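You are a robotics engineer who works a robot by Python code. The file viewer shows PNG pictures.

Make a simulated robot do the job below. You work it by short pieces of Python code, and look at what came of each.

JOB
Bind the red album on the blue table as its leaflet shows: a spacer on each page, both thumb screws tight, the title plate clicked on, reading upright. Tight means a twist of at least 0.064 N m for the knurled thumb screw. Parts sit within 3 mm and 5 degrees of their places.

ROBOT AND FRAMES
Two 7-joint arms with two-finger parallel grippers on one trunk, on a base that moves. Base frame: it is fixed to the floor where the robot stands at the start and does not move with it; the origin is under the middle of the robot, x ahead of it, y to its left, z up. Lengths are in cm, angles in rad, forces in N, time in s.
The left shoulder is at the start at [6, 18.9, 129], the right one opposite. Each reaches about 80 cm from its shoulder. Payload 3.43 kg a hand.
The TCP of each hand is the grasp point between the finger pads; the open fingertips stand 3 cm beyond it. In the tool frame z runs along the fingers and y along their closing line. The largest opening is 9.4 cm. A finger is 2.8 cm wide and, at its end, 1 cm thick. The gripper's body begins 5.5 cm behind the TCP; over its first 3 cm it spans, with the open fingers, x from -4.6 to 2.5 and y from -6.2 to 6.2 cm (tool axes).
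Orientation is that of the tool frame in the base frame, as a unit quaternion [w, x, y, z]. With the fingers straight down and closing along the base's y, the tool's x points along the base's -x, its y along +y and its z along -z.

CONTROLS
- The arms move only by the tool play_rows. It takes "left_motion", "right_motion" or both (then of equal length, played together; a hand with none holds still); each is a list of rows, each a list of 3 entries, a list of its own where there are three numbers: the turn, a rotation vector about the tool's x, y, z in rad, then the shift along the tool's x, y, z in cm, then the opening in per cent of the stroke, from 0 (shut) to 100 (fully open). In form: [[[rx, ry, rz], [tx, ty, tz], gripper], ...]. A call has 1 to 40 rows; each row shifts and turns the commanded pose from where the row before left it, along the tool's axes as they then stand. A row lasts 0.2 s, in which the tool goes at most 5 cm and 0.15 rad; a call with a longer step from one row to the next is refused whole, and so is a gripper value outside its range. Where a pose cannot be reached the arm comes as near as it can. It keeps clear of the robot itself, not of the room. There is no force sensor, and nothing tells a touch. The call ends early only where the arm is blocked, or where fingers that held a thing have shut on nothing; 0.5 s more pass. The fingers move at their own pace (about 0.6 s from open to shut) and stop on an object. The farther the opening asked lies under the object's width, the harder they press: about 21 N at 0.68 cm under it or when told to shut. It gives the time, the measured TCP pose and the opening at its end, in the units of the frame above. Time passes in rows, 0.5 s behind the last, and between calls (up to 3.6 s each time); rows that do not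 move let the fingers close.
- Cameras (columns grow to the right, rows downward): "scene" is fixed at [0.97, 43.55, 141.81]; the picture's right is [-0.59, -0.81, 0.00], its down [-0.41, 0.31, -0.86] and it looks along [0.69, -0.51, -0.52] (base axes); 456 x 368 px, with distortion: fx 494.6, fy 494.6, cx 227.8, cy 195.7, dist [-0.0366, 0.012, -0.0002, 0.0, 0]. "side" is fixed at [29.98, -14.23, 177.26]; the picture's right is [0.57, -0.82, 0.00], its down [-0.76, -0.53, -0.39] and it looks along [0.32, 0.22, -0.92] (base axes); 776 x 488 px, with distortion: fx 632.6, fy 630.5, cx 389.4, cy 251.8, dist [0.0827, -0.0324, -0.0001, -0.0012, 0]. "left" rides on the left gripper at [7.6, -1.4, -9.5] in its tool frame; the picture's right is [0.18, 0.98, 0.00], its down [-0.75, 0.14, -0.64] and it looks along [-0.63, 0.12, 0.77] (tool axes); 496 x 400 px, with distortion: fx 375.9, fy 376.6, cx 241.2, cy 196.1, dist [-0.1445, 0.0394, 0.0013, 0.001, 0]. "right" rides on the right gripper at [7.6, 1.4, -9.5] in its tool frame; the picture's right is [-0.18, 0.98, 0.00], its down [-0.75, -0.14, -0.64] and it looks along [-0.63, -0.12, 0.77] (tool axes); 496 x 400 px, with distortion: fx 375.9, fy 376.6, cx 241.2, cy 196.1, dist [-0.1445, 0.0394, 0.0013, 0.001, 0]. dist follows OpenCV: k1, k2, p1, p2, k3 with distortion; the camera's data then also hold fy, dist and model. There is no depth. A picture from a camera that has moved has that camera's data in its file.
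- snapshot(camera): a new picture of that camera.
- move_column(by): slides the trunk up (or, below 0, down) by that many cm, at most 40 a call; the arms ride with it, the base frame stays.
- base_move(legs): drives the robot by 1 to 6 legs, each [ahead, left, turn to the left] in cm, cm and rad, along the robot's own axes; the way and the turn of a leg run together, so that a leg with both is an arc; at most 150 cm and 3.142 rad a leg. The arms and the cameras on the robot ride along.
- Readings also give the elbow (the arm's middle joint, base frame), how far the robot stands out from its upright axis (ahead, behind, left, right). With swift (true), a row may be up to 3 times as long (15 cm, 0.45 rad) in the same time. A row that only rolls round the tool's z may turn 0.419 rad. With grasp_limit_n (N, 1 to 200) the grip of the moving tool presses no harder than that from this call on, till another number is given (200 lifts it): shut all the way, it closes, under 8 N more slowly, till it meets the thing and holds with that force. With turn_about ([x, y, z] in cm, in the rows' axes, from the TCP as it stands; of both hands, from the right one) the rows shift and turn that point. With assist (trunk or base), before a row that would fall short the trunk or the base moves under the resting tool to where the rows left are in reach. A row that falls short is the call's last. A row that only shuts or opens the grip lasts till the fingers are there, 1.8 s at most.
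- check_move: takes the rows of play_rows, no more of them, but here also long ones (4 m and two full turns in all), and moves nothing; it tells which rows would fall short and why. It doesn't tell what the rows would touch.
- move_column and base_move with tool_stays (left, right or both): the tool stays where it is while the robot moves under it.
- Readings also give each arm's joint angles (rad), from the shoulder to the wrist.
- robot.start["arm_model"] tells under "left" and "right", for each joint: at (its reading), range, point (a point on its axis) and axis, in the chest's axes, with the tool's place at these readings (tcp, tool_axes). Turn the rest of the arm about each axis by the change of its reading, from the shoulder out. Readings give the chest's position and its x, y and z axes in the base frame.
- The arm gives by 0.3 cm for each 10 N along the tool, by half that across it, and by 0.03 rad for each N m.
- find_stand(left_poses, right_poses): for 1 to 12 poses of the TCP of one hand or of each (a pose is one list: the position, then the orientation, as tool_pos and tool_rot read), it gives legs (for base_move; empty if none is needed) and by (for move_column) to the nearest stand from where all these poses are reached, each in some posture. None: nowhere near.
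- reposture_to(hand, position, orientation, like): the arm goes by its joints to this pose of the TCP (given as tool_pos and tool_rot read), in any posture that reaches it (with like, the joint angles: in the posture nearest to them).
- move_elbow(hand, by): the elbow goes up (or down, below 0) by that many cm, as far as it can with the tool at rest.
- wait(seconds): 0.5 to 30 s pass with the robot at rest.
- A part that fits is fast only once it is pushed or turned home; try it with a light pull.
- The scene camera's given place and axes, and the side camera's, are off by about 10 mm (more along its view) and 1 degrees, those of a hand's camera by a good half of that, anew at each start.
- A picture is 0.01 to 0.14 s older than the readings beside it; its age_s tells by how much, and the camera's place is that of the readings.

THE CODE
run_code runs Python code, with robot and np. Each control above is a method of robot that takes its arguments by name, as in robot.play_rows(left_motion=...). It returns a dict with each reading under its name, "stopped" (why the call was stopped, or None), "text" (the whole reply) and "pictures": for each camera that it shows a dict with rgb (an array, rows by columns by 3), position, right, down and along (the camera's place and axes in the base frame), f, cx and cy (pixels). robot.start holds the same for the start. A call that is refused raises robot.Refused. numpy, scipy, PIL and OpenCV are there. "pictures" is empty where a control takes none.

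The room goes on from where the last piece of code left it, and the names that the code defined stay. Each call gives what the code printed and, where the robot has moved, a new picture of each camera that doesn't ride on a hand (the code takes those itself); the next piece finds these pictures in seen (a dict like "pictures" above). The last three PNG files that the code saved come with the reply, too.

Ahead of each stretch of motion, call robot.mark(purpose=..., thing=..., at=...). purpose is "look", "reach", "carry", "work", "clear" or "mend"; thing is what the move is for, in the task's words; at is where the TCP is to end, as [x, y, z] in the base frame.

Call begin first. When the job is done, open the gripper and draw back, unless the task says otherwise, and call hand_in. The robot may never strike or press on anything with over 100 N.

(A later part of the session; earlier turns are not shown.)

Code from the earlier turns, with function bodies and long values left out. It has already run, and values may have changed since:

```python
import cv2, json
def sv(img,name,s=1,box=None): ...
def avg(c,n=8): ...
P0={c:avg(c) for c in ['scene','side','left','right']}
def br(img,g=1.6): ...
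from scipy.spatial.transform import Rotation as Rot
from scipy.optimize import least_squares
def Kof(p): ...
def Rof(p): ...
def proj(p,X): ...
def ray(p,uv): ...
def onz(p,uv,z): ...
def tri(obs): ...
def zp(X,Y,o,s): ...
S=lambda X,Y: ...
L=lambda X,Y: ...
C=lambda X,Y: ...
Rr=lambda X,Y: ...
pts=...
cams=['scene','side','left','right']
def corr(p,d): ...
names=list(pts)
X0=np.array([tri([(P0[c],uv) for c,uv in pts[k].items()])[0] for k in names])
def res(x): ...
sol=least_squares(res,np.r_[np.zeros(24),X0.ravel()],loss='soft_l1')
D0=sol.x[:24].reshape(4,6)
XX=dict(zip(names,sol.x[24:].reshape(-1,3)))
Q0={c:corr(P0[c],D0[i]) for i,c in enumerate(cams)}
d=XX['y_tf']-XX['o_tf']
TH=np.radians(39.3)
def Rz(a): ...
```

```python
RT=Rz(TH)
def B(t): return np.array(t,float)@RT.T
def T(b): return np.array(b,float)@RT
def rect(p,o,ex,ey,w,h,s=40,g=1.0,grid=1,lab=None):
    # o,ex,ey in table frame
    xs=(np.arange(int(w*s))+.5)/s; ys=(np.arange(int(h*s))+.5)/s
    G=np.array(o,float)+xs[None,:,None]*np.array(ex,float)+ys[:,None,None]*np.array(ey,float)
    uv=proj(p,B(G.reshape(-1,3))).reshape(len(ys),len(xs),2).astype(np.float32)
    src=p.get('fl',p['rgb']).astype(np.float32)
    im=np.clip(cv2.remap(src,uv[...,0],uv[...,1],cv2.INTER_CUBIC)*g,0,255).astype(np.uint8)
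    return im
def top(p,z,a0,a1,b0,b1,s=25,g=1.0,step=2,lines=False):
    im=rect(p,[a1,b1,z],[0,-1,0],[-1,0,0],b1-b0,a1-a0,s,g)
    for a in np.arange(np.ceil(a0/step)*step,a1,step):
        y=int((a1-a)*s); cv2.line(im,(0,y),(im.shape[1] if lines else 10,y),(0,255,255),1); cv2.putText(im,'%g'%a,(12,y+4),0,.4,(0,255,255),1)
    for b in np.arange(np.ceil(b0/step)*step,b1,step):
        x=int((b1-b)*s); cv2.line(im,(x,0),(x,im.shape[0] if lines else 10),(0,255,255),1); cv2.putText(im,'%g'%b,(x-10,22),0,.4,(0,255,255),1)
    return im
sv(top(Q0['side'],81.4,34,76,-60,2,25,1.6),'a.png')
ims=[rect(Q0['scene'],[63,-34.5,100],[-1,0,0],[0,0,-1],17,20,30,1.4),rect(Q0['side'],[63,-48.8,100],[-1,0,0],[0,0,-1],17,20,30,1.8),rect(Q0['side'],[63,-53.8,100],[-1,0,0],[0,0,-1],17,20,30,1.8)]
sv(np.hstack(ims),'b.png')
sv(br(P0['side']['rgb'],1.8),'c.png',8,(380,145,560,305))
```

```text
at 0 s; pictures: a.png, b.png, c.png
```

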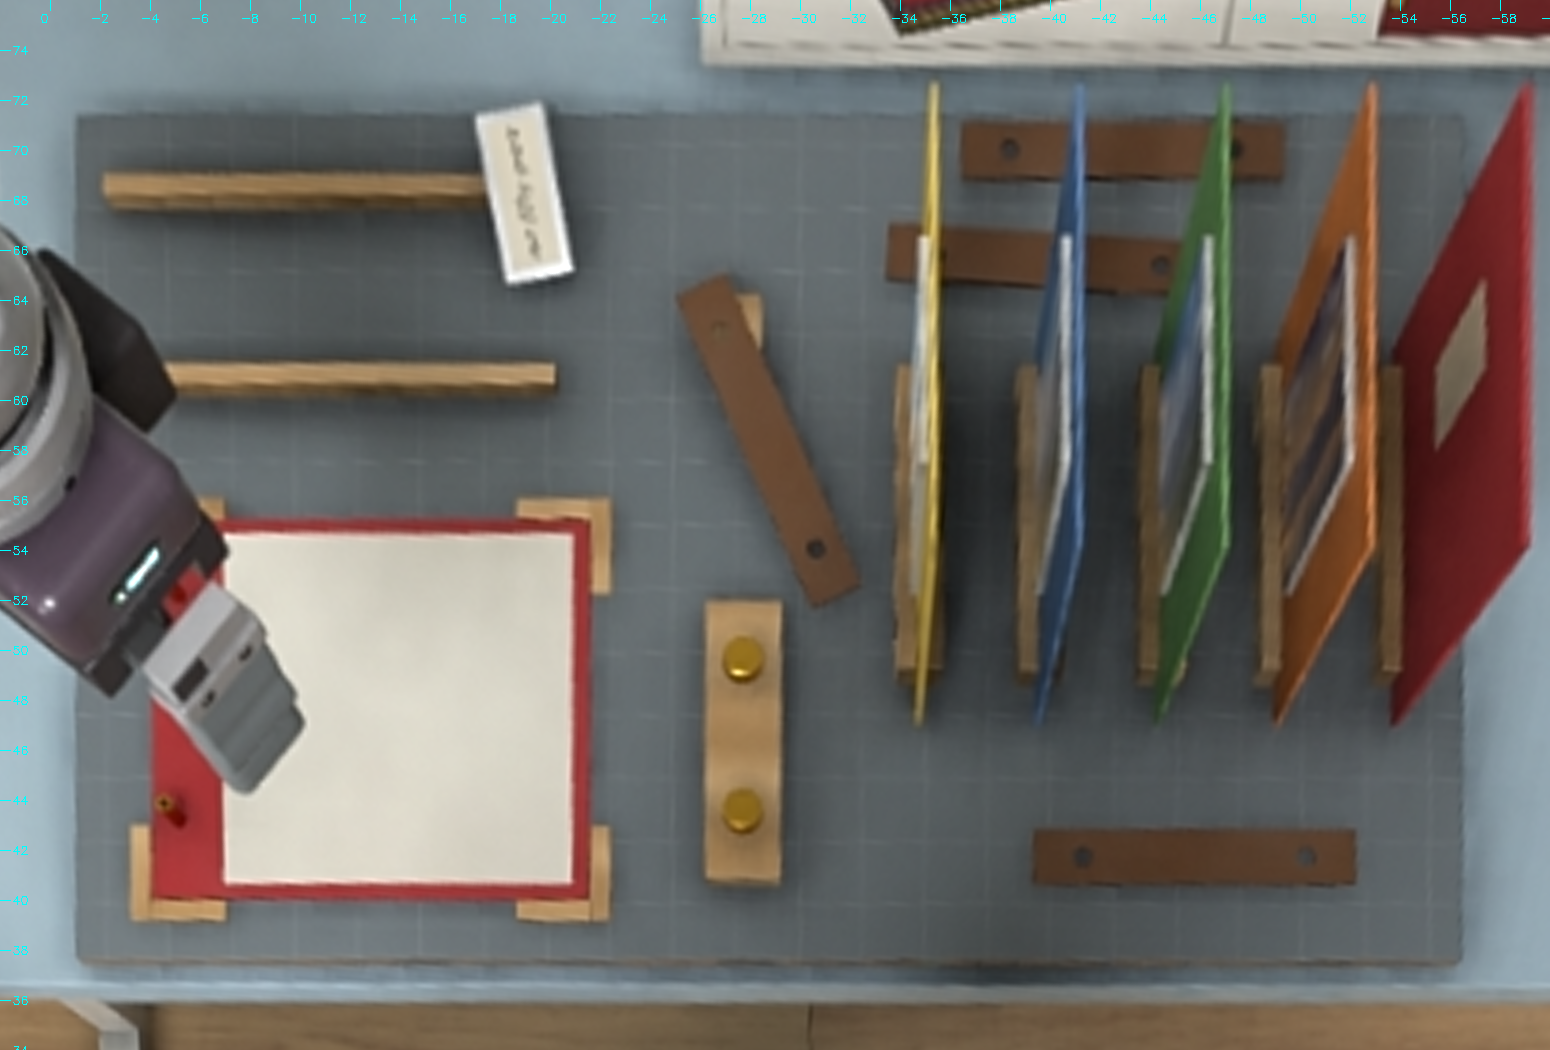

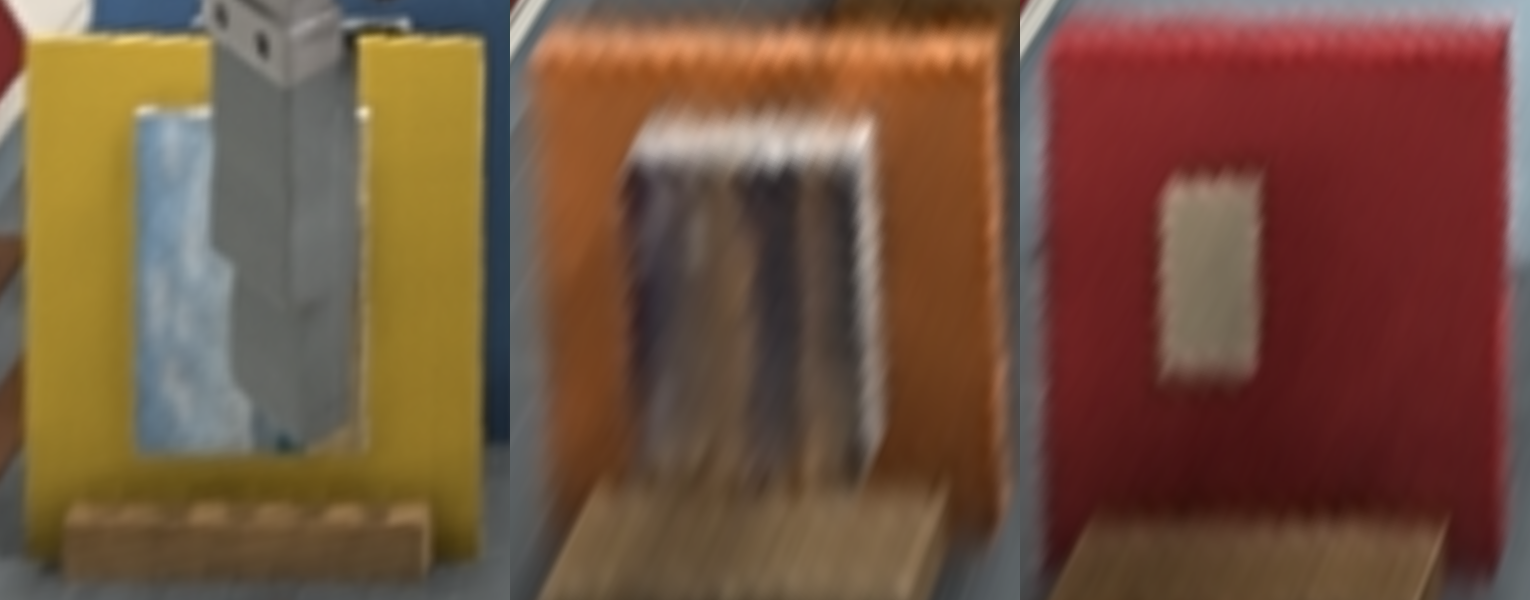

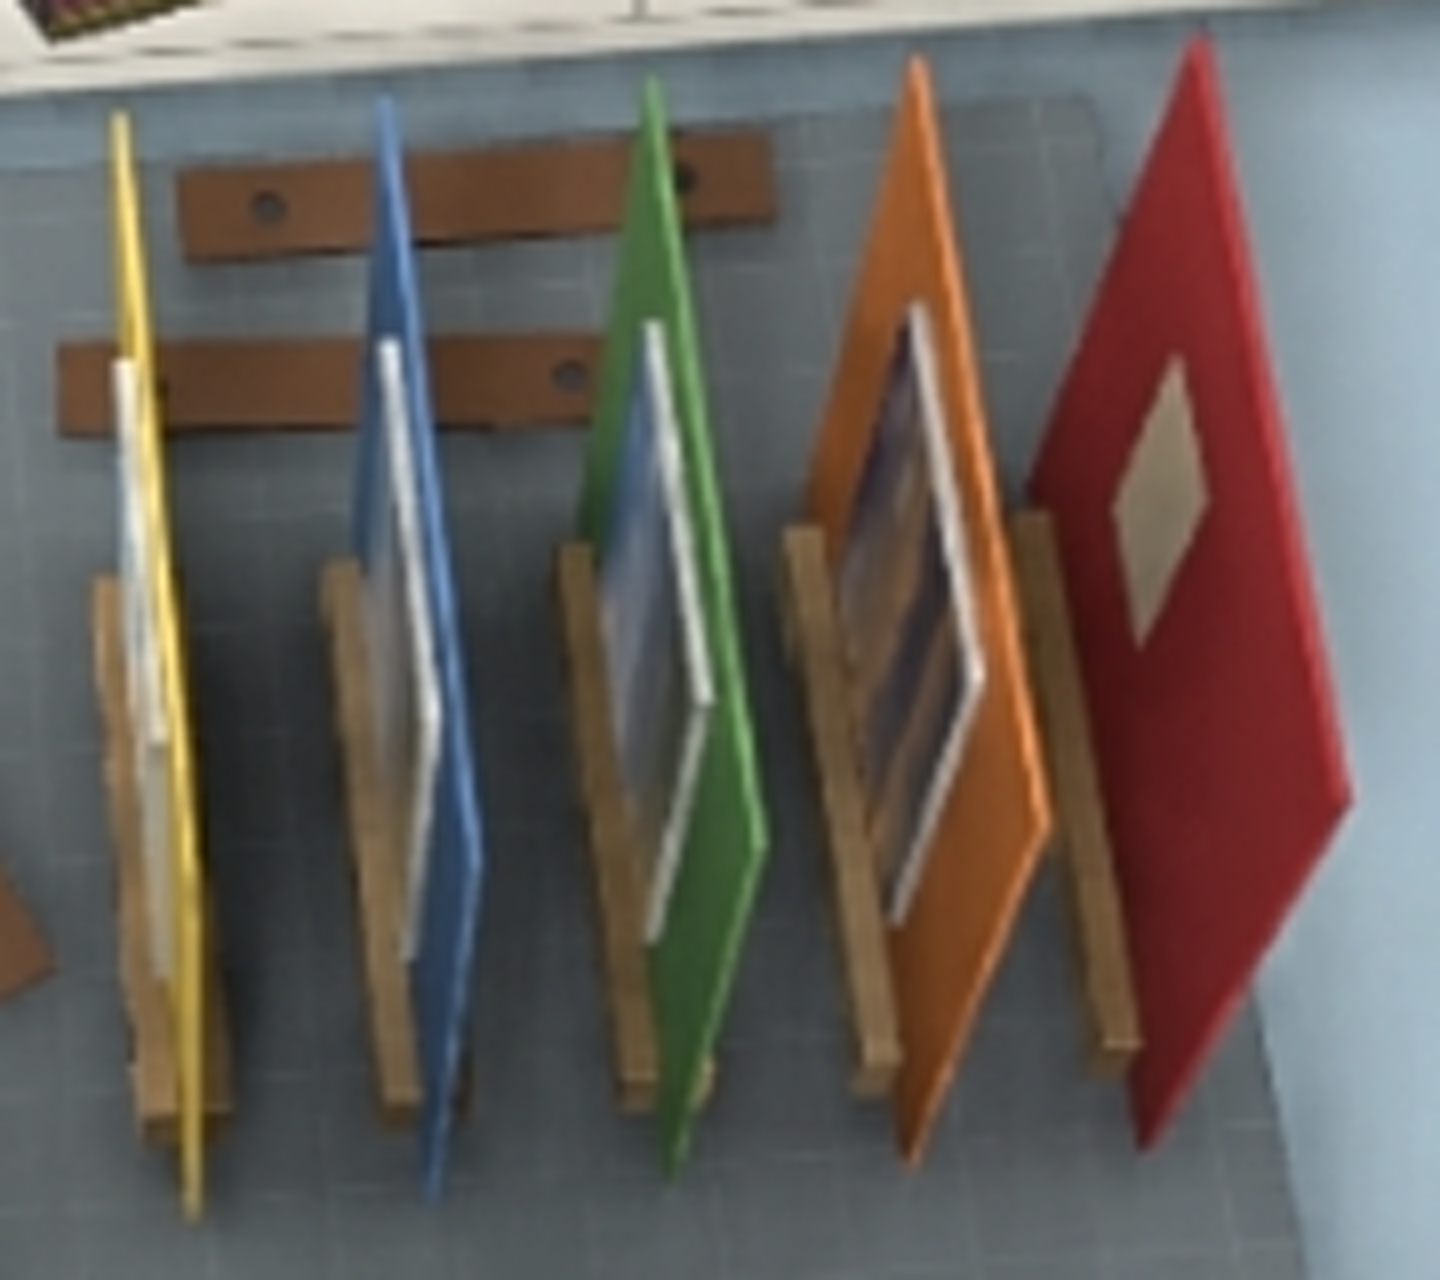

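```python
AM=robot.start['arm_model']
def fk(h,q,full=False):
    m=AM[h]; R=np.eye(3); t=np.zeros(3); J=[]
    for i in range(7):
        p=np.array(m['point'][i]); ax=np.array(m['axis'][i]); ax=ax/np.linalg.norm(ax)
        J.append(R@p+t)
        Ri=Rot.from_rotvec(ax*(q[i]-m['at'][i])).as_matrix()
        t=R@(p-Ri@p)+t; R=R@Ri
    P_=R@np.array(m['tcp'])+t; Rt=R@np.array(m['tool_axes']).T
    return (P_,Rt,np.array(J)) if full else (P_,Rt)
def ik(h,p,R,q0):
    rg=np.array(AM[h]['range']); mid=rg.mean(1); hw=(rg[:,1]-rg[:,0])/2
    def f(q):
        a,b=fk(h,q); return np.r_[a-p,20*Rot.from_matrix(b.T@R).as_rotvec(),0.05*((q-mid)/hw)**3]
    s=least_squares(f,np.clip(q0,rg[:,0]+1e-3,rg[:,1]-1e-3),bounds=(rg[:,0],rg[:,1]),max_nfev=60)
    return s.x,np.linalg.norm(s.fun[:6]),np.min(np.minimum(s.x-rg[:,0],rg[:,1]-s.x))
def q2R(q): return Rot.from_quat([q[1],q[2],q[3],q[0]]).as_matrix()
def R2q(R):
    q=Rot.from_matrix(R).as_quat(); return [q[3],q[0],q[1],q[2]]
def Rx(a): return Rot.from_rotvec([a,0,0]).as_matrix()
def Ry(a): return Rot.from_rotvec([0,a,0]).as_matrix()
rad=np.radians
DOWN=np.diag([-1.,1,-1])
def Rrack(phi): return Ry(-(np.pi/2-phi))@DOWN      # table frame
phi=rad(12)
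poses_r={'rack_y':([46.6,-34.5,95],Rrack(phi)),'rack_r':([46.6,-53.9,95],Rrack(phi)),'pre_g':([41,-44,96],Rrack(phi)),'up_g':([46.6,-44,114],Rrack(phi)),
'place':([39.7,-17.8,84],Rx(rad(85))@Rrack(phi)),'back':([35.5,-17.8,84],Rx(rad(85))@Rrack(phi)),
'sp2':([41.8,-45,84.2],Rz(-np.pi/2)@DOWN),'sp3':([70,-43,84.2],Rz(-np.pi/2)@DOWN),'sp3up':([70,-43,95],Rz(-np.pi/2)@DOWN),'alb':([47.6,-5.2,85],DOWN)}
def tochest(p,R,st):
    a,b,hd,z=st; Rb=Rz(hd); return Rb.T@(np.array(p)-[a,b,z]),Rb.T@R
for st in [(-5,-15,0,110),(7,-21,0,110),(7,-21,0,125),(2,-27,rad(20),110),(2,-27,rad(20),125)]:
    print(st)
    for k,(p,R) in poses_r.items():
        q,e,m=ik('right',*tochest(p,R,st),np.array([0,1,.5,1.5,0,-.5,0])); print('  ',k,q,round(e,2),round(m,2))
print(robot.find_stand(right_poses=[list(B(p))+R2q(RT@R) for p,R in poses_r.values()]))
for uv in [(195,438),(648,402),(708,470)]: print(T(onz(Q0['side'],uv,3)))
print(T(onz(Q0['scene'],(340,322),2)),T(onz(Q0['scene'],(335,230),48)),T(onz(Q0['scene'],(400,70),90)))
```

```text
(-5, -15, 0, 110)
   rack_y [ 0.024  0.376  0.891  1.867 -0.024 -1.353  0.   ] 0.0 0.65
   rack_r [ 0.662  0.55   0.701  1.717 -0.693 -1.225  0.113] 0.0 0.78
   pre_g [ 0.467  0.288  0.933  1.98  -0.462 -1.413 -0.027] 0.0 0.59
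   up_g [ 0.375  0.076  0.305  2.201 -0.497 -0.85   0.261] 0.0 0.36
   place [-0.563  0.759  1.259  1.307  0.358 -1.724  1.55 ] 0.0 0.28
   back [-0.682  0.748  1.305  1.381  0.489 -1.811  1.622] 0.0 0.2
   sp2 [ 0.265  0.812  0.171  1.669 -0.001  0.49   1.306] 0.0 0.47
   sp3 [ 0.131  1.601 -0.215  0.503 -0.     0.96   1.44 ] 7.66 0.0
   sp3up [ 0.131  1.351 -0.215  0.702 -0.     0.96   1.44 ] 8.27 0.0
   alb [-0.55   1.201 -0.004  0.996  0.001  0.95   0.55 ] 0.0 0.01
(7, -21, 0, 110)
   rack_y [-0.375  0.174  1.152  2.101  0.367 -1.626  0.103] 0.0 0.38
   rack_r [ 0.798  0.275  1.008  2.02  -0.78  -1.475 -0.116] 0.0 0.53
   pre_g [ 0.471  0.078  1.258  2.247 -0.468 -1.755 -0.198] 0.0 0.25
   up_g [ 0.317 -0.314  0.437  2.566 -0.408 -0.946  0.182] 1.2 0.0
   place [-1.208  0.809  1.202  1.453  1.018 -1.725  1.759] 0.0 0.28
   back [-1.428  0.851  1.15   1.523  1.236 -1.682  1.847] 0.0 0.33
   sp2 [ 0.175  0.386  0.598  1.977 -0.001  0.181  1.397] 0.0 0.59
   sp3 [ 0.055  1.373 -0.214  0.987 -0.     0.96   1.516] 0.84 0.0
   sp3up [ 0.054  1.096 -0.215  1.19  -0.     0.96   1.516] 2.49 0.0
   alb [-0.785  0.978  0.086  1.361  0.001  0.717  0.784] 0.0 0.24
(7, -21, 0, 125)
   rack_y [-0.376  0.802  1.297  1.495  0.376 -1.781  0.165] 0.0 0.23
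   rack_r [ 0.798  0.842  1.149  1.476 -0.776 -1.591 -0.231] 0.0 0.42
   pre_g [ 0.472  0.803  1.386  1.59  -0.494 -1.929 -0.293] 0.0 0.08
   up_g [ 0.292  0.046  1.027  2.271 -0.285 -1.555 -0.058] 0.0 0.29
   place [-1.209  1.454  1.139  0.75   1.006 -1.66   1.656] 0.0 0.35
   back [-1.429  1.469  1.104  0.82   1.226 -1.638  1.723] 0.0 0.37
   sp2 [ 0.175  0.85   0.732  1.629  0.003 -0.068  1.392] 0.0 0.93
   sp3 [ 0.055  1.842 -0.215  0.512 -0.     0.96   1.516] 1.14 0.0
   sp3up [ 0.055  1.493 -0.214  0.88  -0.     0.96   1.516] 0.55 0.0
   alb [-0.785  1.357  0.123  1.095  0.001  0.568  0.784] 0.0 0.39
(2, -27, np.float64(0.3490658503988659), 110)
   rack_y [-0.231  0.193  1.129  2.104  0.566 -1.599  0.154] 0.0 0.41
   rack_r [ 1.075  0.228  1.076  2.076 -0.707 -1.54  -0.158] 0.0 0.47
   pre_g [ 0.528  0.029  1.336  2.265 -0.181 -1.841 -0.087] 0.0 0.17
   up_g [ 0.479 -0.314  0.491  2.566 -0.174 -0.996  0.072] 2.74 0.0
   place [-0.955  0.821  1.156  1.416  1.104 -1.666  1.71 ] 0.0 0.34
   back [-1.151  0.853  1.109  1.476  1.298 -1.633  1.77 ] 0.0 0.37
   sp2 [ 0.43   0.342  0.642  2.008 -0.003  0.15   1.493] 0.0 0.56
   sp3 [ 0.354  1.352 -0.213  1.032 -0.001  0.96   1.566] 0.28 0.0
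   sp3up [ 0.354  1.073 -0.215  1.234 -0.001  0.96   1.566] 2.02 0.0
   alb [-0.491  1.022  0.069  1.289  0.001  0.764  0.84 ] 0.0 0.2
(2, -27, np.float64(0.3490658503988659), 125)
   rack_y [-0.231  0.822  1.259  1.515  0.576 -1.743  0.247] 0.0 0.26
   rack_r [ 1.076  0.836  1.202  1.513 -0.712 -1.67  -0.27 ] 0.0 0.34
   pre_g [ 0.529  0.755  1.511  1.534 -0.194 -2.007 -0.121] 0.0 0.0
   up_g [ 0.449  0.015  1.067  2.307 -0.097 -1.606 -0.025] 0.0 0.26
   place [-0.955  1.486  1.014  0.809  1.098 -1.628  1.634] 0.0 0.38
   back [-1.152  1.477  1.048  0.796  1.293 -1.601  1.658] 0.0 0.41
   sp2 [ 0.43   0.814  0.792  1.64   0.005 -0.104  1.485] 0.0 0.87
   sp3 [ 0.354  1.824 -0.214  0.557 -0.001  0.96   1.566] 0.41 0.0
   sp3up [ 0.354  1.402 -0.072  0.853 -0.001  0.96   1.566] 0.0 0.0
   alb [-0.491  1.405  0.097  1.014  0.001  0.627  0.84 ] 0.0 0.33
{'stopped': None, 'text': 'legs: None\nby: None', 'legs': None, 'by': None, 'pictures': {}}
[39.684 19.426  3.   ]
[  39.535 -100.971    3.   ]
[  21.784 -111.63     3.   ]
[  21.141 -110.729    2.   ] [  27.197 -105.163   48.   ] [  10.549 -148.405   90.   ]
at 0 s; pictures: scene, side
```

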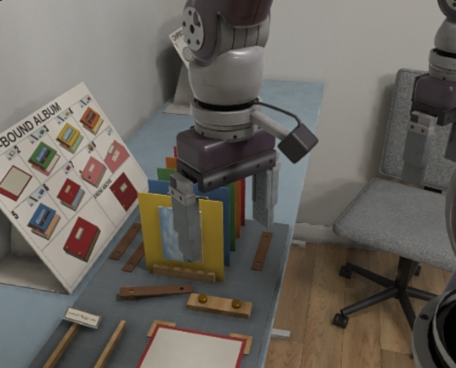

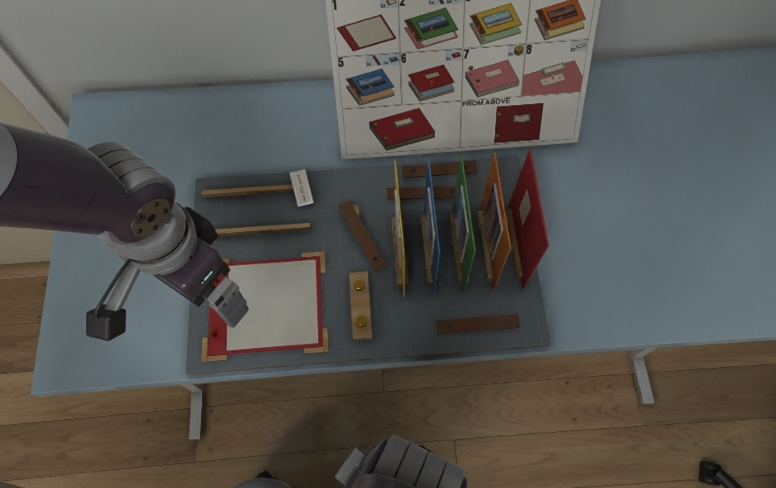

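```python
last=robot.start
def pose(h,r=None):
    r=r or last
    return T(r[h+'_tool_pos']),RT.T@q2R(r[h+'_tool_rot'])
def row(p0,R0,p1,R1,g):
    return [[float(x) for x in Rot.from_matrix(R0.T@R1).as_rotvec()],[float(x) for x in R0.T@(np.array(p1,float)-p0)],float(g)]
def virt(p,R,st):
    pc,Rc=tochest(p,R,st); A=np.array(last['chest axes']).T
    return T(A@pc+np.array(last['chest position'])),RT.T@A@Rc
for st in [(-5,-15,0,115),(3,-18,0,115),(8,-21,0,120),(3,-27,rad(20),120)]:
    print(st)
    for k in ['rack_y','pre_g','up_g','place','back','sp3']:
        p,R=virt(*poses_r[k],st)
        r=robot.check_move(right_motion=[row(*pose('right'),p,R,100)])
        print('  ',k,r['text'].replace('\n',' | '))
```

```text
(-5, -15, 0, 115)
   rack_y right hand would fall short: row 1 (row 1: joint 2 at its end (1 is at the shoulder); short by 14.3 cm and 0.942 rad; another posture of the arm reaches the last pose; with assist the robot looks for a place from which the rows are in reach)
   pre_g every row is in reach
   up_g every row is in reach
   place right hand would fall short: row 1 (row 1: joint 3, 6 at its end (1 is at the shoulder); short by 8.6 cm and 0.733 rad; another posture of the arm reaches the last pose; with assist the robot looks for a place from which the rows are in reach)
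   back right hand would fall short: row 1 (row 1: joint 3, 6 at its end (1 is at the shoulder); short by 8.4 cm and 0.768 rad; another posture of the arm reaches the last pose; with assist the robot looks for a place from which the rows are in reach)
   sp3 right hand would fall short: row 1 (row 1: joint 6 at its end (1 is at the shoulder); short by 14.9 cm and 0.506 rad; no clear posture reaches the last pose from here; it does with the base 20.0 cm ahead and 0.0 to the left; with assist the robot looks for a place from which the rows are in reach)
(3, -18, 0, 115)
   rack_y right hand would fall short: row 1 (row 1: joint 2 at its end (1 is at the shoulder); short by 9.2 cm and 1.012 rad; another posture of the arm reaches the last pose; with assist the robot looks for a place from which the rows are in reach)
   pre_g right hand would fall short: row 1 (row 1: joint 2 at its end (1 is at the shoulder); short by 9.9 cm and 1.012 rad; another posture of the arm reaches the last pose; with assist the robot looks for a place from which the rows are in reach)
   up_g every row is in reach
   place right hand would fall short: row 1 (row 1: joint 2, 3, 5 at its end (1 is at the shoulder); short by 9.5 cm and 0.838 rad; the last pose is in reach with the trunk moved by -25.0 cm; with assist the robot looks for a place from which the rows are in reach)
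   back right hand would fall short: row 1 (row 1: the arm would meet the robot's body; short by 10.4 cm and 0.96 rad; the last pose is in reach with the trunk moved by -25.0 cm; with assist the robot looks for a place from which the rows are in reach)
   sp3 right hand would fall short: row 1 (row 1: joint 6 at its end (1 is at the shoulder); short by 5.8 cm and 0.227 rad; no clear posture reaches the last pose from here; it does with the base 10.0 cm ahead and 0.0 to the left; it does with the tool turned by [0.0, -0.524, 0.0] rad about the base axes; with assist the robot looks for a place from which the rows are in reach)
(8, -21, 0, 120)
   rack_y right hand would fall short: row 1 (row 1: joint 2 at its end (1 is at the shoulder); short by 8.6 cm and 1.047 rad; the last pose is in reach with the trunk moved by 5.0 cm; with assist the robot looks for a place from which the rows are in reach)
   pre_g right hand would fall short: row 1 (row 1: joint 2 at its end (1 is at the shoulder); short by 8.9 cm and 1.065 rad; the last pose is in reach with the trunk moved by 10.0 cm; with assist the robot looks for a place from which the rows are in reach)
   up_g right hand would fall short: row 1 (row 1: joint 2 at its end (1 is at the shoulder); short by 10.3 cm and 0.942 rad; another posture of the arm reaches the last pose; with assist the robot looks for a place from which the rows are in reach)
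   place right hand would fall short: row 1 (row 1: joint 2, 3, 5 at its end (1 is at the shoulder); short by 13.8 cm and 0.995 rad; the last pose is in reach with the trunk moved by -30.0 cm; with assist the robot looks for a place from which the rows are in reach)
   back right hand would fall short: row 1 (row 1: the arm would meet the robot's body; short by 15.8 cm and 1.117 rad; the last pose is in reach with the trunk moved by -30.0 cm; with assist the robot looks for a place from which the rows are in reach)
   sp3 every row is in reach
(3, -27, np.float64(0.3490658503988659), 120)
   rack_y right hand would fall short: row 1 (row 1: joint 2 at its end (1 is at the shoulder); short by 9.7 cm and 1.03 rad; another posture of the arm reaches the last pose; with assist the robot looks for a place from which the rows are in reach)
   pre_g right hand would fall short: row 1 (row 1: joint 2 at its end (1 is at the shoulder); short by 13.0 cm and 1.1 rad; the last pose is in reach with the trunk moved by 10.0 cm; with assist the robot looks for a place from which the rows are in reach)
   up_g right hand would fall short: row 1 (row 1: joint 2 at its end (1 is at the shoulder); short by 13.3 cm and 0.96 rad; another posture of the arm reaches the last pose; with assist the robot looks for a place from which the rows are in reach)
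   place right hand would fall short: row 1 (row 1: joint 2, 5 at its end (1 is at the shoulder); short by 14.0 cm and 1.274 rad; the last pose is in reach with the trunk moved by -5.0 cm; with assist the robot looks for a place from which the rows are in reach)
   back right hand would fall short: row 1 (row 1: joint 2, 5 at its end (1 is at the shoulder); short by 15.0 cm and 1.361 rad; the last pose is in reach with the trunk moved by -30.0 cm; with assist the robot looks for a place from which the rows are in reach)
   sp3 every row is in reach
at 0 s; pictures: scene, side
```

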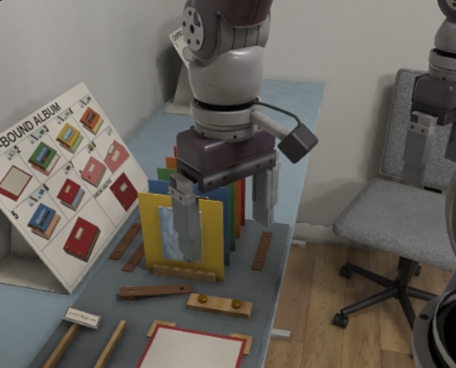

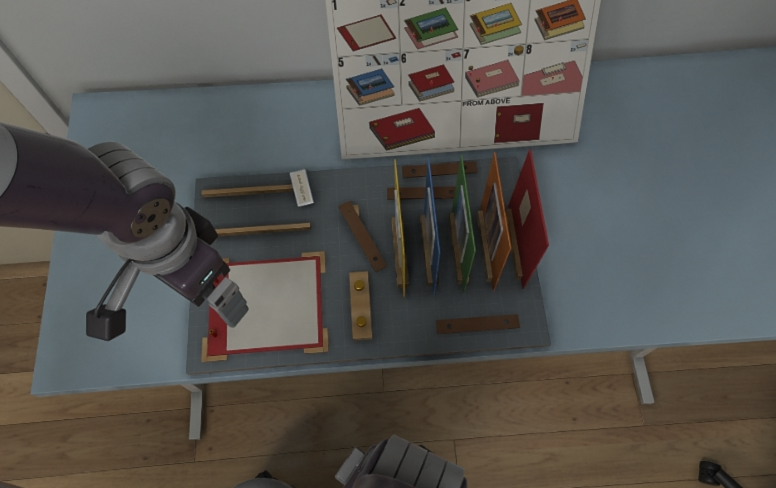

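```python
import time
def mkposes(phi):
    return {'rack_y':([47,-34.5,95],Rrack(phi)),'rack_g':([47,-44,95],Rrack(phi)),'pre_b':([45,-39.2,101],Rrack(phi)),'up_g':([48,-44,113],Rrack(phi)),
'place':([39.7,-17.8,84],Rx(rad(85))@Rrack(phi)),'back':([36.2,-18.5,84],Rx(rad(85))@Rrack(phi)),
'sp3':([70,-43,84.2],Rz(-np.pi/2)@DOWN),'sp3up':([69,-43,95],Rz(-np.pi/2)@DOWN),'alb':([52.1,-5.2,87],DOWN)}
t0=time.time()
for sh in [(14.5,-38),(14.5,-43)]:
  for hd in [20,35,50]:
    for z in [118,125]:
        c=np.array([sh[0],sh[1],0])-Rz(rad(hd))@np.array([5.87,-18.89,0]); st=(c[0],c[1],rad(hd),z)
        ps=mkposes(rad(15)); out=[]
        for k,(p,R) in ps.items():
            q,e,m=ik('right',*tochest(p,R,st),np.array([0,1,.5,1.5,0,-.5,0])); out.append('%s %.2f%s'%(k,m,'!' if e>.1 else ''))
        vp=[virt(*ps[k],st) for k in ['place','back']]
        r=robot.find_stand(right_poses=[list(B(p))+R2q(RT@R) for p,R in vp])
        print(np.round(st,2),out,r['legs'],r['by'],round(time.time()-t0))
```

```text
[  2.52 -22.26   0.35 118.  ] ['rack_y 0.26', 'rack_g 0.30', 'pre_b 0.28', 'up_g 0.09', 'place 0.24', 'back 0.29', 'sp3 0.03', 'sp3up 0.00', 'alb 0.30'] [[-7.5, 0.0, 0.0]] 0.0 1
[  2.52 -22.26   0.35 125.  ] ['rack_y 0.21', 'rack_g 0.26', 'pre_b 0.16', 'up_g 0.30', 'place 0.29', 'back 0.32', 'sp3 0.00!', 'sp3up 0.07', 'alb 0.35'] [[-7.5, 0.0, 0.0]] 0.0 2
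[ -1.14 -25.89   0.61 118.  ] ['rack_y 0.26', 'rack_g 0.30', 'pre_b 0.28', 'up_g 0.09', 'place 0.24', 'back 0.28', 'sp3 0.03', 'sp3up 0.00', 'alb 0.30'] [] 0.0 3
[ -1.14 -25.89   0.61 125.  ] ['rack_y 0.21', 'rack_g 0.26', 'pre_b 0.16', 'up_g 0.30', 'place 0.29', 'back 0.32', 'sp3 0.00!', 'sp3up 0.07', 'alb 0.35'] [] -10.0 4
[ -3.74 -30.35   0.87 118.  ] ['rack_y 0.26', 'rack_g 0.30', 'pre_b 0.28', 'up_g 0.09', 'place 0.24', 'back 0.28', 'sp3 0.03', 'sp3up 0.00', 'alb 0.30'] [] 0.0 5
[ -3.74 -30.35   0.87 125.  ] ['rack_y 0.21', 'rack_g 0.26', 'pre_b 0.16', 'up_g 0.30', 'place 0.29', 'back 0.32', 'sp3 0.00!', 'sp3up 0.07', 'alb 0.35'] [] 0.0 6
[  2.52 -27.26   0.35 118.  ] ['rack_y 0.36', 'rack_g 0.24', 'pre_b 0.31', 'up_g 0.05', 'place 0.34', 'back 0.35', 'sp3 0.05', 'sp3up 0.00', 'alb 0.15'] [[-7.5, 0.0, 0.0]] 0.0 7
[  2.52 -27.26   0.35 125.  ] ['rack_y 0.32', 'rack_g 0.19', 'pre_b 0.20', 'up_g 0.28', 'place 0.38', 'back 0.38', 'sp3 0.00!', 'sp3up 0.08', 'alb 0.18'] [[-7.5, 7.5, 0.0]] 0.0 8
[ -1.14 -30.89   0.61 118.  ] ['rack_y 0.36', 'rack_g 0.24', 'pre_b 0.31', 'up_g 0.05', 'place 0.34', 'back 0.35', 'sp3 0.05', 'sp3up 0.00', 'alb 0.15'] [] 0.0 9
[ -1.14 -30.89   0.61 125.  ] ['rack_y 0.32', 'rack_g 0.19', 'pre_b 0.20', 'up_g 0.28', 'place 0.38', 'back 0.38', 'sp3 0.00!', 'sp3up 0.08', 'alb 0.18'] [] -10.0 10
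[ -3.74 -35.35   0.87 118.  ] ['rack_y 0.36', 'rack_g 0.24', 'pre_b 0.31', 'up_g 0.05', 'place 0.34', 'back 0.35', 'sp3 0.05', 'sp3up 0.00', 'alb 0.15'] [] 0.0 11
[ -3.74 -35.35   0.87 125.  ] ['rack_y 0.32', 'rack_g 0.19', 'pre_b 0.20', 'up_g 0.28', 'place 0.38', 'back 0.38', 'sp3 0.00!', 'sp3up 0.08', 'alb 0.18'] [] 0.0 12
at 0 s; pictures: scene, side
```

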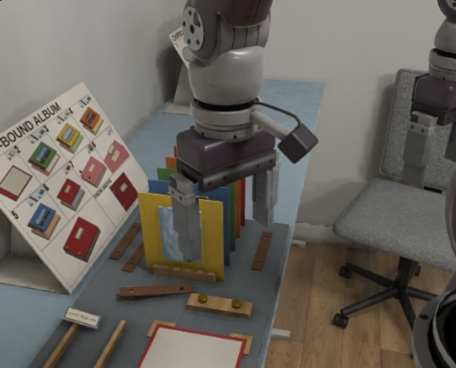

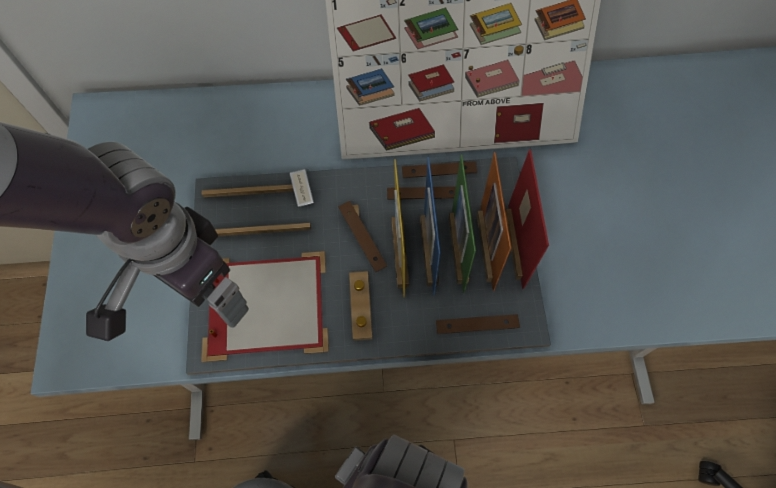

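```python
from scipy.spatial.transform import Slerp
from scipy.ndimage import gaussian_filter1d
def chestT(r=None):
    r=r or last; A=np.array(r['chest axes']).T; U,_,V=np.linalg.svd(A)
    return T(r['chest position']),RT.T@U@V
def ikT(h,p,R,q0):
    c,A=chestT(); return ik(h,A.T@(np.array(p,float)-c),A.T@R,q0)
def fkT(h,q):
    c,A=chestT(); p,R=fk(h,q); U,_,V=np.linalg.svd(R); return A@p+c,A@U@V
def dense(h,wps,start,g0):
    # wps: (p,R,g,mode); mode 'l' line, 'j' joint-like, 'o' line with joint-like turning
    p0,R0=start; q0=np.array(last[h+'_joint angles']); Ps=[np.array(p0,float)];Rs=[R0];Gs=[g0]
    for w in wps:
        p1,R1,g1=np.array(w[0],float),w[1],w[2]; mode=w[3] if len(w)>3 else 'l'
        qs=q0.copy(); qs[6]+=qs[4]*(1 if h=='left' else -1)*np.cos(qs[5]); qs[4]=0
        q1,e,m=ikT(h,p1,R1,qs)
        ts=np.linspace(0,1,41)[1:]
        if mode=='l':
            sl=Slerp([0,1],Rot.from_matrix([R0,R1]))
            for t in ts: Ps.append(p0+(p1-p0)*t); Rs.append(sl(t).as_matrix()); Gs.append(g0+(g1-g0)*t)
        else:
            a0,b0=fkT(h,q0); a1,b1=fkT(h,q1)
            e0=Rot.from_matrix(b0.T@R0).as_rotvec(); e1=Rot.from_matrix(b1.T@R1).as_rotvec()
            for t in ts:
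                a,b=fkT(h,q0+(q1-q0)*t)
                Ps.append(a+(1-t)*(p0-a0)+t*(p1-a1) if mode=='j' else p0+(p1-p0)*t); Rs.append(b@Rot.from_rotvec((1-t)*e0+t*e1).as_matrix()); Gs.append(g0+(g1-g0)*t)
        p0,R0,g0,q0=p1,R1,g1,q1
    return np.array(Ps),Rot.from_matrix(np.array(Rs)),np.array(Gs)
def prep(h,wps,start,g0,v=4.0,w=0.14,sm=0.35):
    Ps,Rs,Gs=dense(h,wps,start,g0)
    def cost(Ps,Rs):
        return np.r_[0,np.cumsum(np.maximum(np.linalg.norm(np.diff(Ps,axis=0),axis=1)/v,(Rs[:-1].inv()*Rs[1:]).magnitude()/w)+1e-7)]
    s=cost(Ps,Rs); n=max(int(s[-1]*20),20); u=np.linspace(0,s[-1],n)
    Qs=Slerp(s,Rs)(u).as_quat()
    for i in range(1,n):
        if Qs[i]@Qs[i-1]<0: Qs[i]*=-1
    Z=np.c_[np.array([np.interp(u,s,Ps[:,i]) for i in range(3)]).T,Qs,np.interp(u,s,Gs)]
    if sm>0 and len(wps)>1:
        k=min(n-1,int(sm*20*4)); Zp=np.vstack([2*Z[0]-Z[k:0:-1],Z,2*Z[-1]-Z[-2:-k-2:-1]])
        Z2=gaussian_filter1d(Zp,sm*20,axis=0,radius=k)[k:-k]; Z2[0]=Z[0];Z2[-1]=Z[-1]; Z=Z2
    Ps,Rs,Gs=Z[:,:3],Rot.from_quat(Z[:,3:7]),Z[:,7]
    return Ps,Rs,Gs,cost(Ps,Rs)
def sample(pr,n=None,ease=True):
    Ps,Rs,Gs,s=pr
    if n is None: n=nrows(pr)
    wt=np.ones(n)
    if ease and n>=3: wt[0]=.5; wt[-1]=.35
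    if ease and n>=5: wt[-2]=.75
    u=np.r_[0,np.cumsum(wt)]/wt.sum()*s[-1]; u[-1]=s[-1]
    p=np.array([np.interp(u,s,Ps[:,i]) for i in range(3)]).T; R=Slerp(s,Rs)(u).as_matrix(); g=np.clip(np.interp(u,s,Gs),0,100)
    return [row(p[i],R[i],p[i+1],R[i+1],g[i+1]) for i in range(n)],p,R
def nrows(pr):
    s=pr[3][-1]
    return 1 if s<.6 else 2 if s<1.2 else int(np.ceil(s+1.4))
def mkst(sh,hd,z):
    c=np.array([sh[0],sh[1],0])-Rz(rad(hd))@np.array([5.87,-18.89,0]); return (c[0],c[1],rad(hd),z)
phi=rad(15)
for st in [mkst((14.5,-41),45,121),mkst((10.5,-39),35,118),mkst((5,-37),20,116),mkst((1,-34),0,114)]:
    V=lambda p,R:virt(p,R,st)
    wps=[(*V([45,-44,103],Rrack(phi)),30,'j'),(*V([47,-44,95],Rrack(phi)),30),(*V([48,-44,113],Rrack(phi)),30),(*V([44,-28,105],Rx(rad(70))@Rrack(phi)),30),(*V([39.7,-17.8,92],Rx(rad(85))@Rrack(phi)),30),(*V([39.7,-17.8,84],Rx(rad(85))@Rrack(phi)),30),(*V([36.2,-18.5,84],Rx(rad(85))@Rrack(phi)),30),(*V([36.2,-18.5,92],Rx(rad(85))@Rrack(phi)),30),(*V([42,-35,104],Rz(-np.pi/2)@DOWN),30,'j')]
    pr=prep('right',wps,pose('right'),100); rows,p,R=sample(pr,40,False)
    print(np.round(st,2),pr[3][-1],robot.check_move(right_motion=rows)['text'])
print(robot.check_move(right_motion=rows))
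```

```text
[ -3.01 -31.79   0.79 121.  ] 46.40420379333854 right hand would fall short: row 19, 20, 21, 22, 23, 24, 25, 26, 27, 28, 29, 30, 31, 32, 33, 34, 35, 36, 37 (row 19: the arm would meet the robot's body; short by 1.6 cm and 0.105 rad; another posture of the arm reaches the last pose; with assist the robot looks for a place from which the rows are in reach)
[ -5.14 -26.89   0.61 118.  ] 45.50868861349629 every row is in reach
[ -6.98 -21.26   0.35 116.  ] 44.16764852768537 every row is in reach
[ -4.87 -15.11   0.   114.  ] 43.36867263576867 every row is in reach
{'stopped': None, 'text': 'every row is in reach', 'every row is in reach': '', 'pictures': {}}
at 0 s; pictures: scene, side
```

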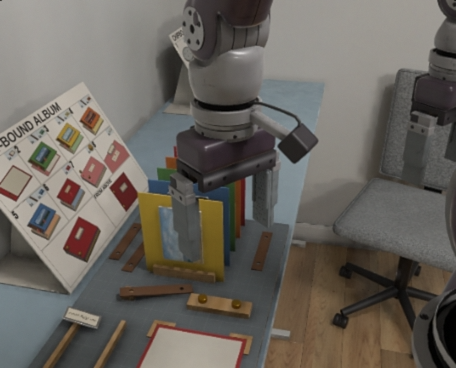

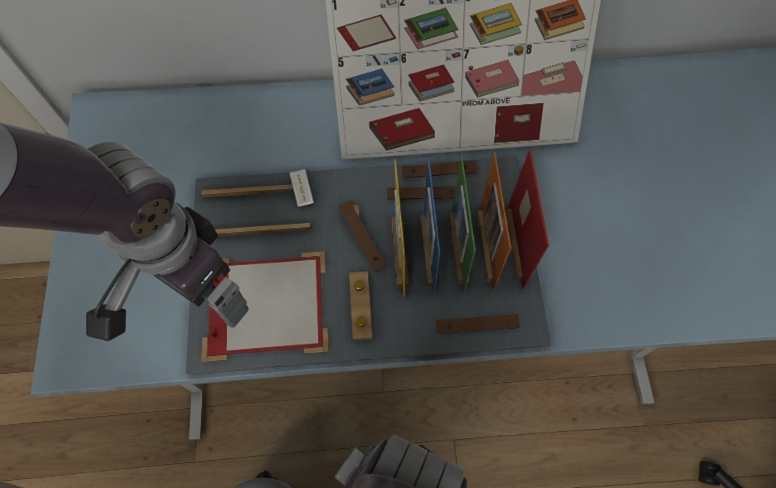

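```python
for st in [mkst((14.5,-41),45,121),mkst((14.5,-41),45,124),mkst((14.5,-40),40,121),mkst((15.5,-41),45,121)]:
  for b in [-34.5,-44,-53.9]:
    V=lambda p,R:virt(p,R,st)
    Rp=Rx(rad(85))@Rrack(phi)
    wps=[(*V([46,b,102],Rrack(phi)),30,'j'),(*V([46.7,b,97],Rrack(phi)),30),(*V([47,b,102],Rrack(phi)),30),(*V([54,b,116],Rrack(phi)),30),(*V([49,-31,106],Rx(rad(70))@Rrack(phi)),30),(*V([39.8,-20,90],Rp),30),(*V([39.8,-20,83],Rp),30),(*V([38,-23.5,83],Rp),30),(*V([38,-24,92],Rp),30),(*V([42,-35,104],Rz(-np.pi/2)@DOWN),30,'j')]
    pr=prep('right',wps,pose('right'),100); rows,p,R=sample(pr,40,False)
    print(np.round(st,2),b,robot.check_move(right_motion=rows)['text'])
  Rs_=Rz(-np.pi/2)@DOWN
  wps=[(*V([55,-25,98],Rs_),30,'j'),(*V([69,-36,96],Rs_),30),(*V([70,-43,90],Rs_),30),(*V([70,-43,84],Rs_),30),(*V([70,-43,88],Rs_),30),(*V([68,-29,89],Rs_),30),(*V([47.6,-5,89],DOWN),30)]
  pr=prep('right',wps,pose('right'),100); rows,p,R=sample(pr,40,False); print('  sp3',robot.check_move(right_motion=rows)['text'])
def overlay(p,polys,s,box=None,g=1.0,col=(0,255,0)):
    im=br(p['rgb'],g); x0,y0=(box[:2] if box else (0,0))
    if box: im=im[box[1]:box[3],box[0]:box[2]]
    im=cv2.resize(np.ascontiguousarray(im),None,fx=s,fy=s,interpolation=cv2.INTER_CUBIC)
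    for pl in polys:
        uv=(proj(p,B(np.atleast_2d(pl)))-[x0,y0]+.5)*s-.5
        if len(uv)==1: cv2.drawMarker(im,tuple(int(round(x)) for x in uv[0]),col,0,9,1)
        else: cv2.polylines(im,[np.round(uv*16).astype(np.int32)],False,col,1,cv2.LINE_AA,4)
    return im
p,R=pose('left')
bx=lambda x0,x1,y0,y1,z:np.array([[x0,y0,z],[x1,y0,z],[x1,y1,z],[x0,y1,z],[x0,y0,z]])@R.T+p
pl=[bx(-4.6,2.5,-6.2,6.2,-5.5),bx(-4.6,2.5,-6.2,6.2,-8.5),bx(-1.4,1.4,4.7,5.7,3),bx(-1.4,1.4,-5.7,-4.7,3),bx(-1.4,1.4,4.7,6.2,0),bx(-1.4,1.4,-6.2,-4.7,0)]
sv(overlay(Q0['scene'],pl,5,(150,80,330,280),1.3),'a.png')
sv(overlay(Q0['side'],pl,5,(70,170,270,350),1.6),'b.png')
sv(overlay(P0['left'],pl[2:],2.5,None,1.2),'c.png')
```

```text
[ -3.01 -31.79   0.79 121.  ] -34.5 right hand would fall short: row 10 (row 10: the arm would meet the robot's body; short by 1.6 cm and 0.052 rad; another posture of the arm reaches the last pose; with assist the robot looks for a place from which the rows are in reach)
[ -3.01 -31.79   0.79 121.  ] -44 every row is in reach
[ -3.01 -31.79   0.79 121.  ] -53.9 every row is in reach
  sp3 every row is in reach
[ -3.01 -31.79   0.79 124.  ] -34.5 right hand would fall short: row 10 (row 10: the arm would meet the robot's body; short by 1.4 cm and 0.052 rad; another posture of the arm reaches the last pose; with assist the robot looks for a place from which the rows are in reach)
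[ -3.01 -31.79   0.79 124.  ] -44 every row is in reach
[ -3.01 -31.79   0.79 124.  ] -53.9 every row is in reach
  sp3 every row is in reach
[ -2.14 -29.3    0.7  121.  ] -34.5 right hand would fall short: row 5, 6, 7, 8, 9, 10, 11, 12, 13, 14, 15, 16, 17, 18, 19, 20, 21, 22, 23, 24, 25, 26, 27, 28, 29, 30, 31, 32, 33, 34, 35, 36, 37, 39, 40 (row 5: joint 2, 7 at its end (1 is at the shoulder); short by 2.9 cm and 0.175 rad; another posture of the arm reaches the last pose; with assist the robot looks for a place from which the rows are in reach)
[ -2.14 -29.3    0.7  121.  ] -44 right hand would fall short: row 22, 23, 24, 25, 26, 27, 28, 29, 30, 31 (row 22: the arm would meet the robot's body; short by 1.1 cm and 0.017 rad; another posture of the arm reaches the last pose; with assist the robot looks for a place from which the rows are in reach)
[ -2.14 -29.3    0.7  121.  ] -53.9 right hand would fall short: row 23, 24, 25, 26, 27, 28, 29, 30, 31 (row 23: the arm would meet the robot's body; short by 3.1 cm and 0.035 rad; another posture of the arm reaches the last pose; with assist the robot looks for a place from which the rows are in reach)
  sp3 every row is in reach
[ -2.01 -31.79   0.79 121.  ] -34.5 right hand would fall short: row 9, 10, 11, 22, 23, 24, 25, 26, 27, 28, 29, 30, 31, 32 (row 9: the arm would meet the robot's body; short by 0.5 cm and 0.017 rad; another posture of the arm reaches the last pose; with assist the robot looks for a place from which the rows are in reach)
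[ -2.01 -31.79   0.79 121.  ] -44 right hand would fall short: row 22, 23, 24, 25, 26, 27, 28, 29, 30, 31, 32, 33 (row 22: the arm would meet the robot's body; short by 3.2 cm and 0.052 rad; another posture of the arm reaches the last pose; with assist the robot looks for a place from which the rows are in reach)
[ -2.01 -31.79   0.79 121.  ] -53.9 right hand would fall short: row 22, 23, 24, 25, 26, 27, 28, 29, 30, 31, 32, 33, 34 (row 22: the arm would meet the robot's body; short by 0.5 cm and 0.017 rad; another posture of the arm reaches the last pose; with assist the robot looks for a place from which the rows are in reach)
  sp3 every row is in reach
at 0 s; pictures: scene, side, a.png, b.png, c.png
```

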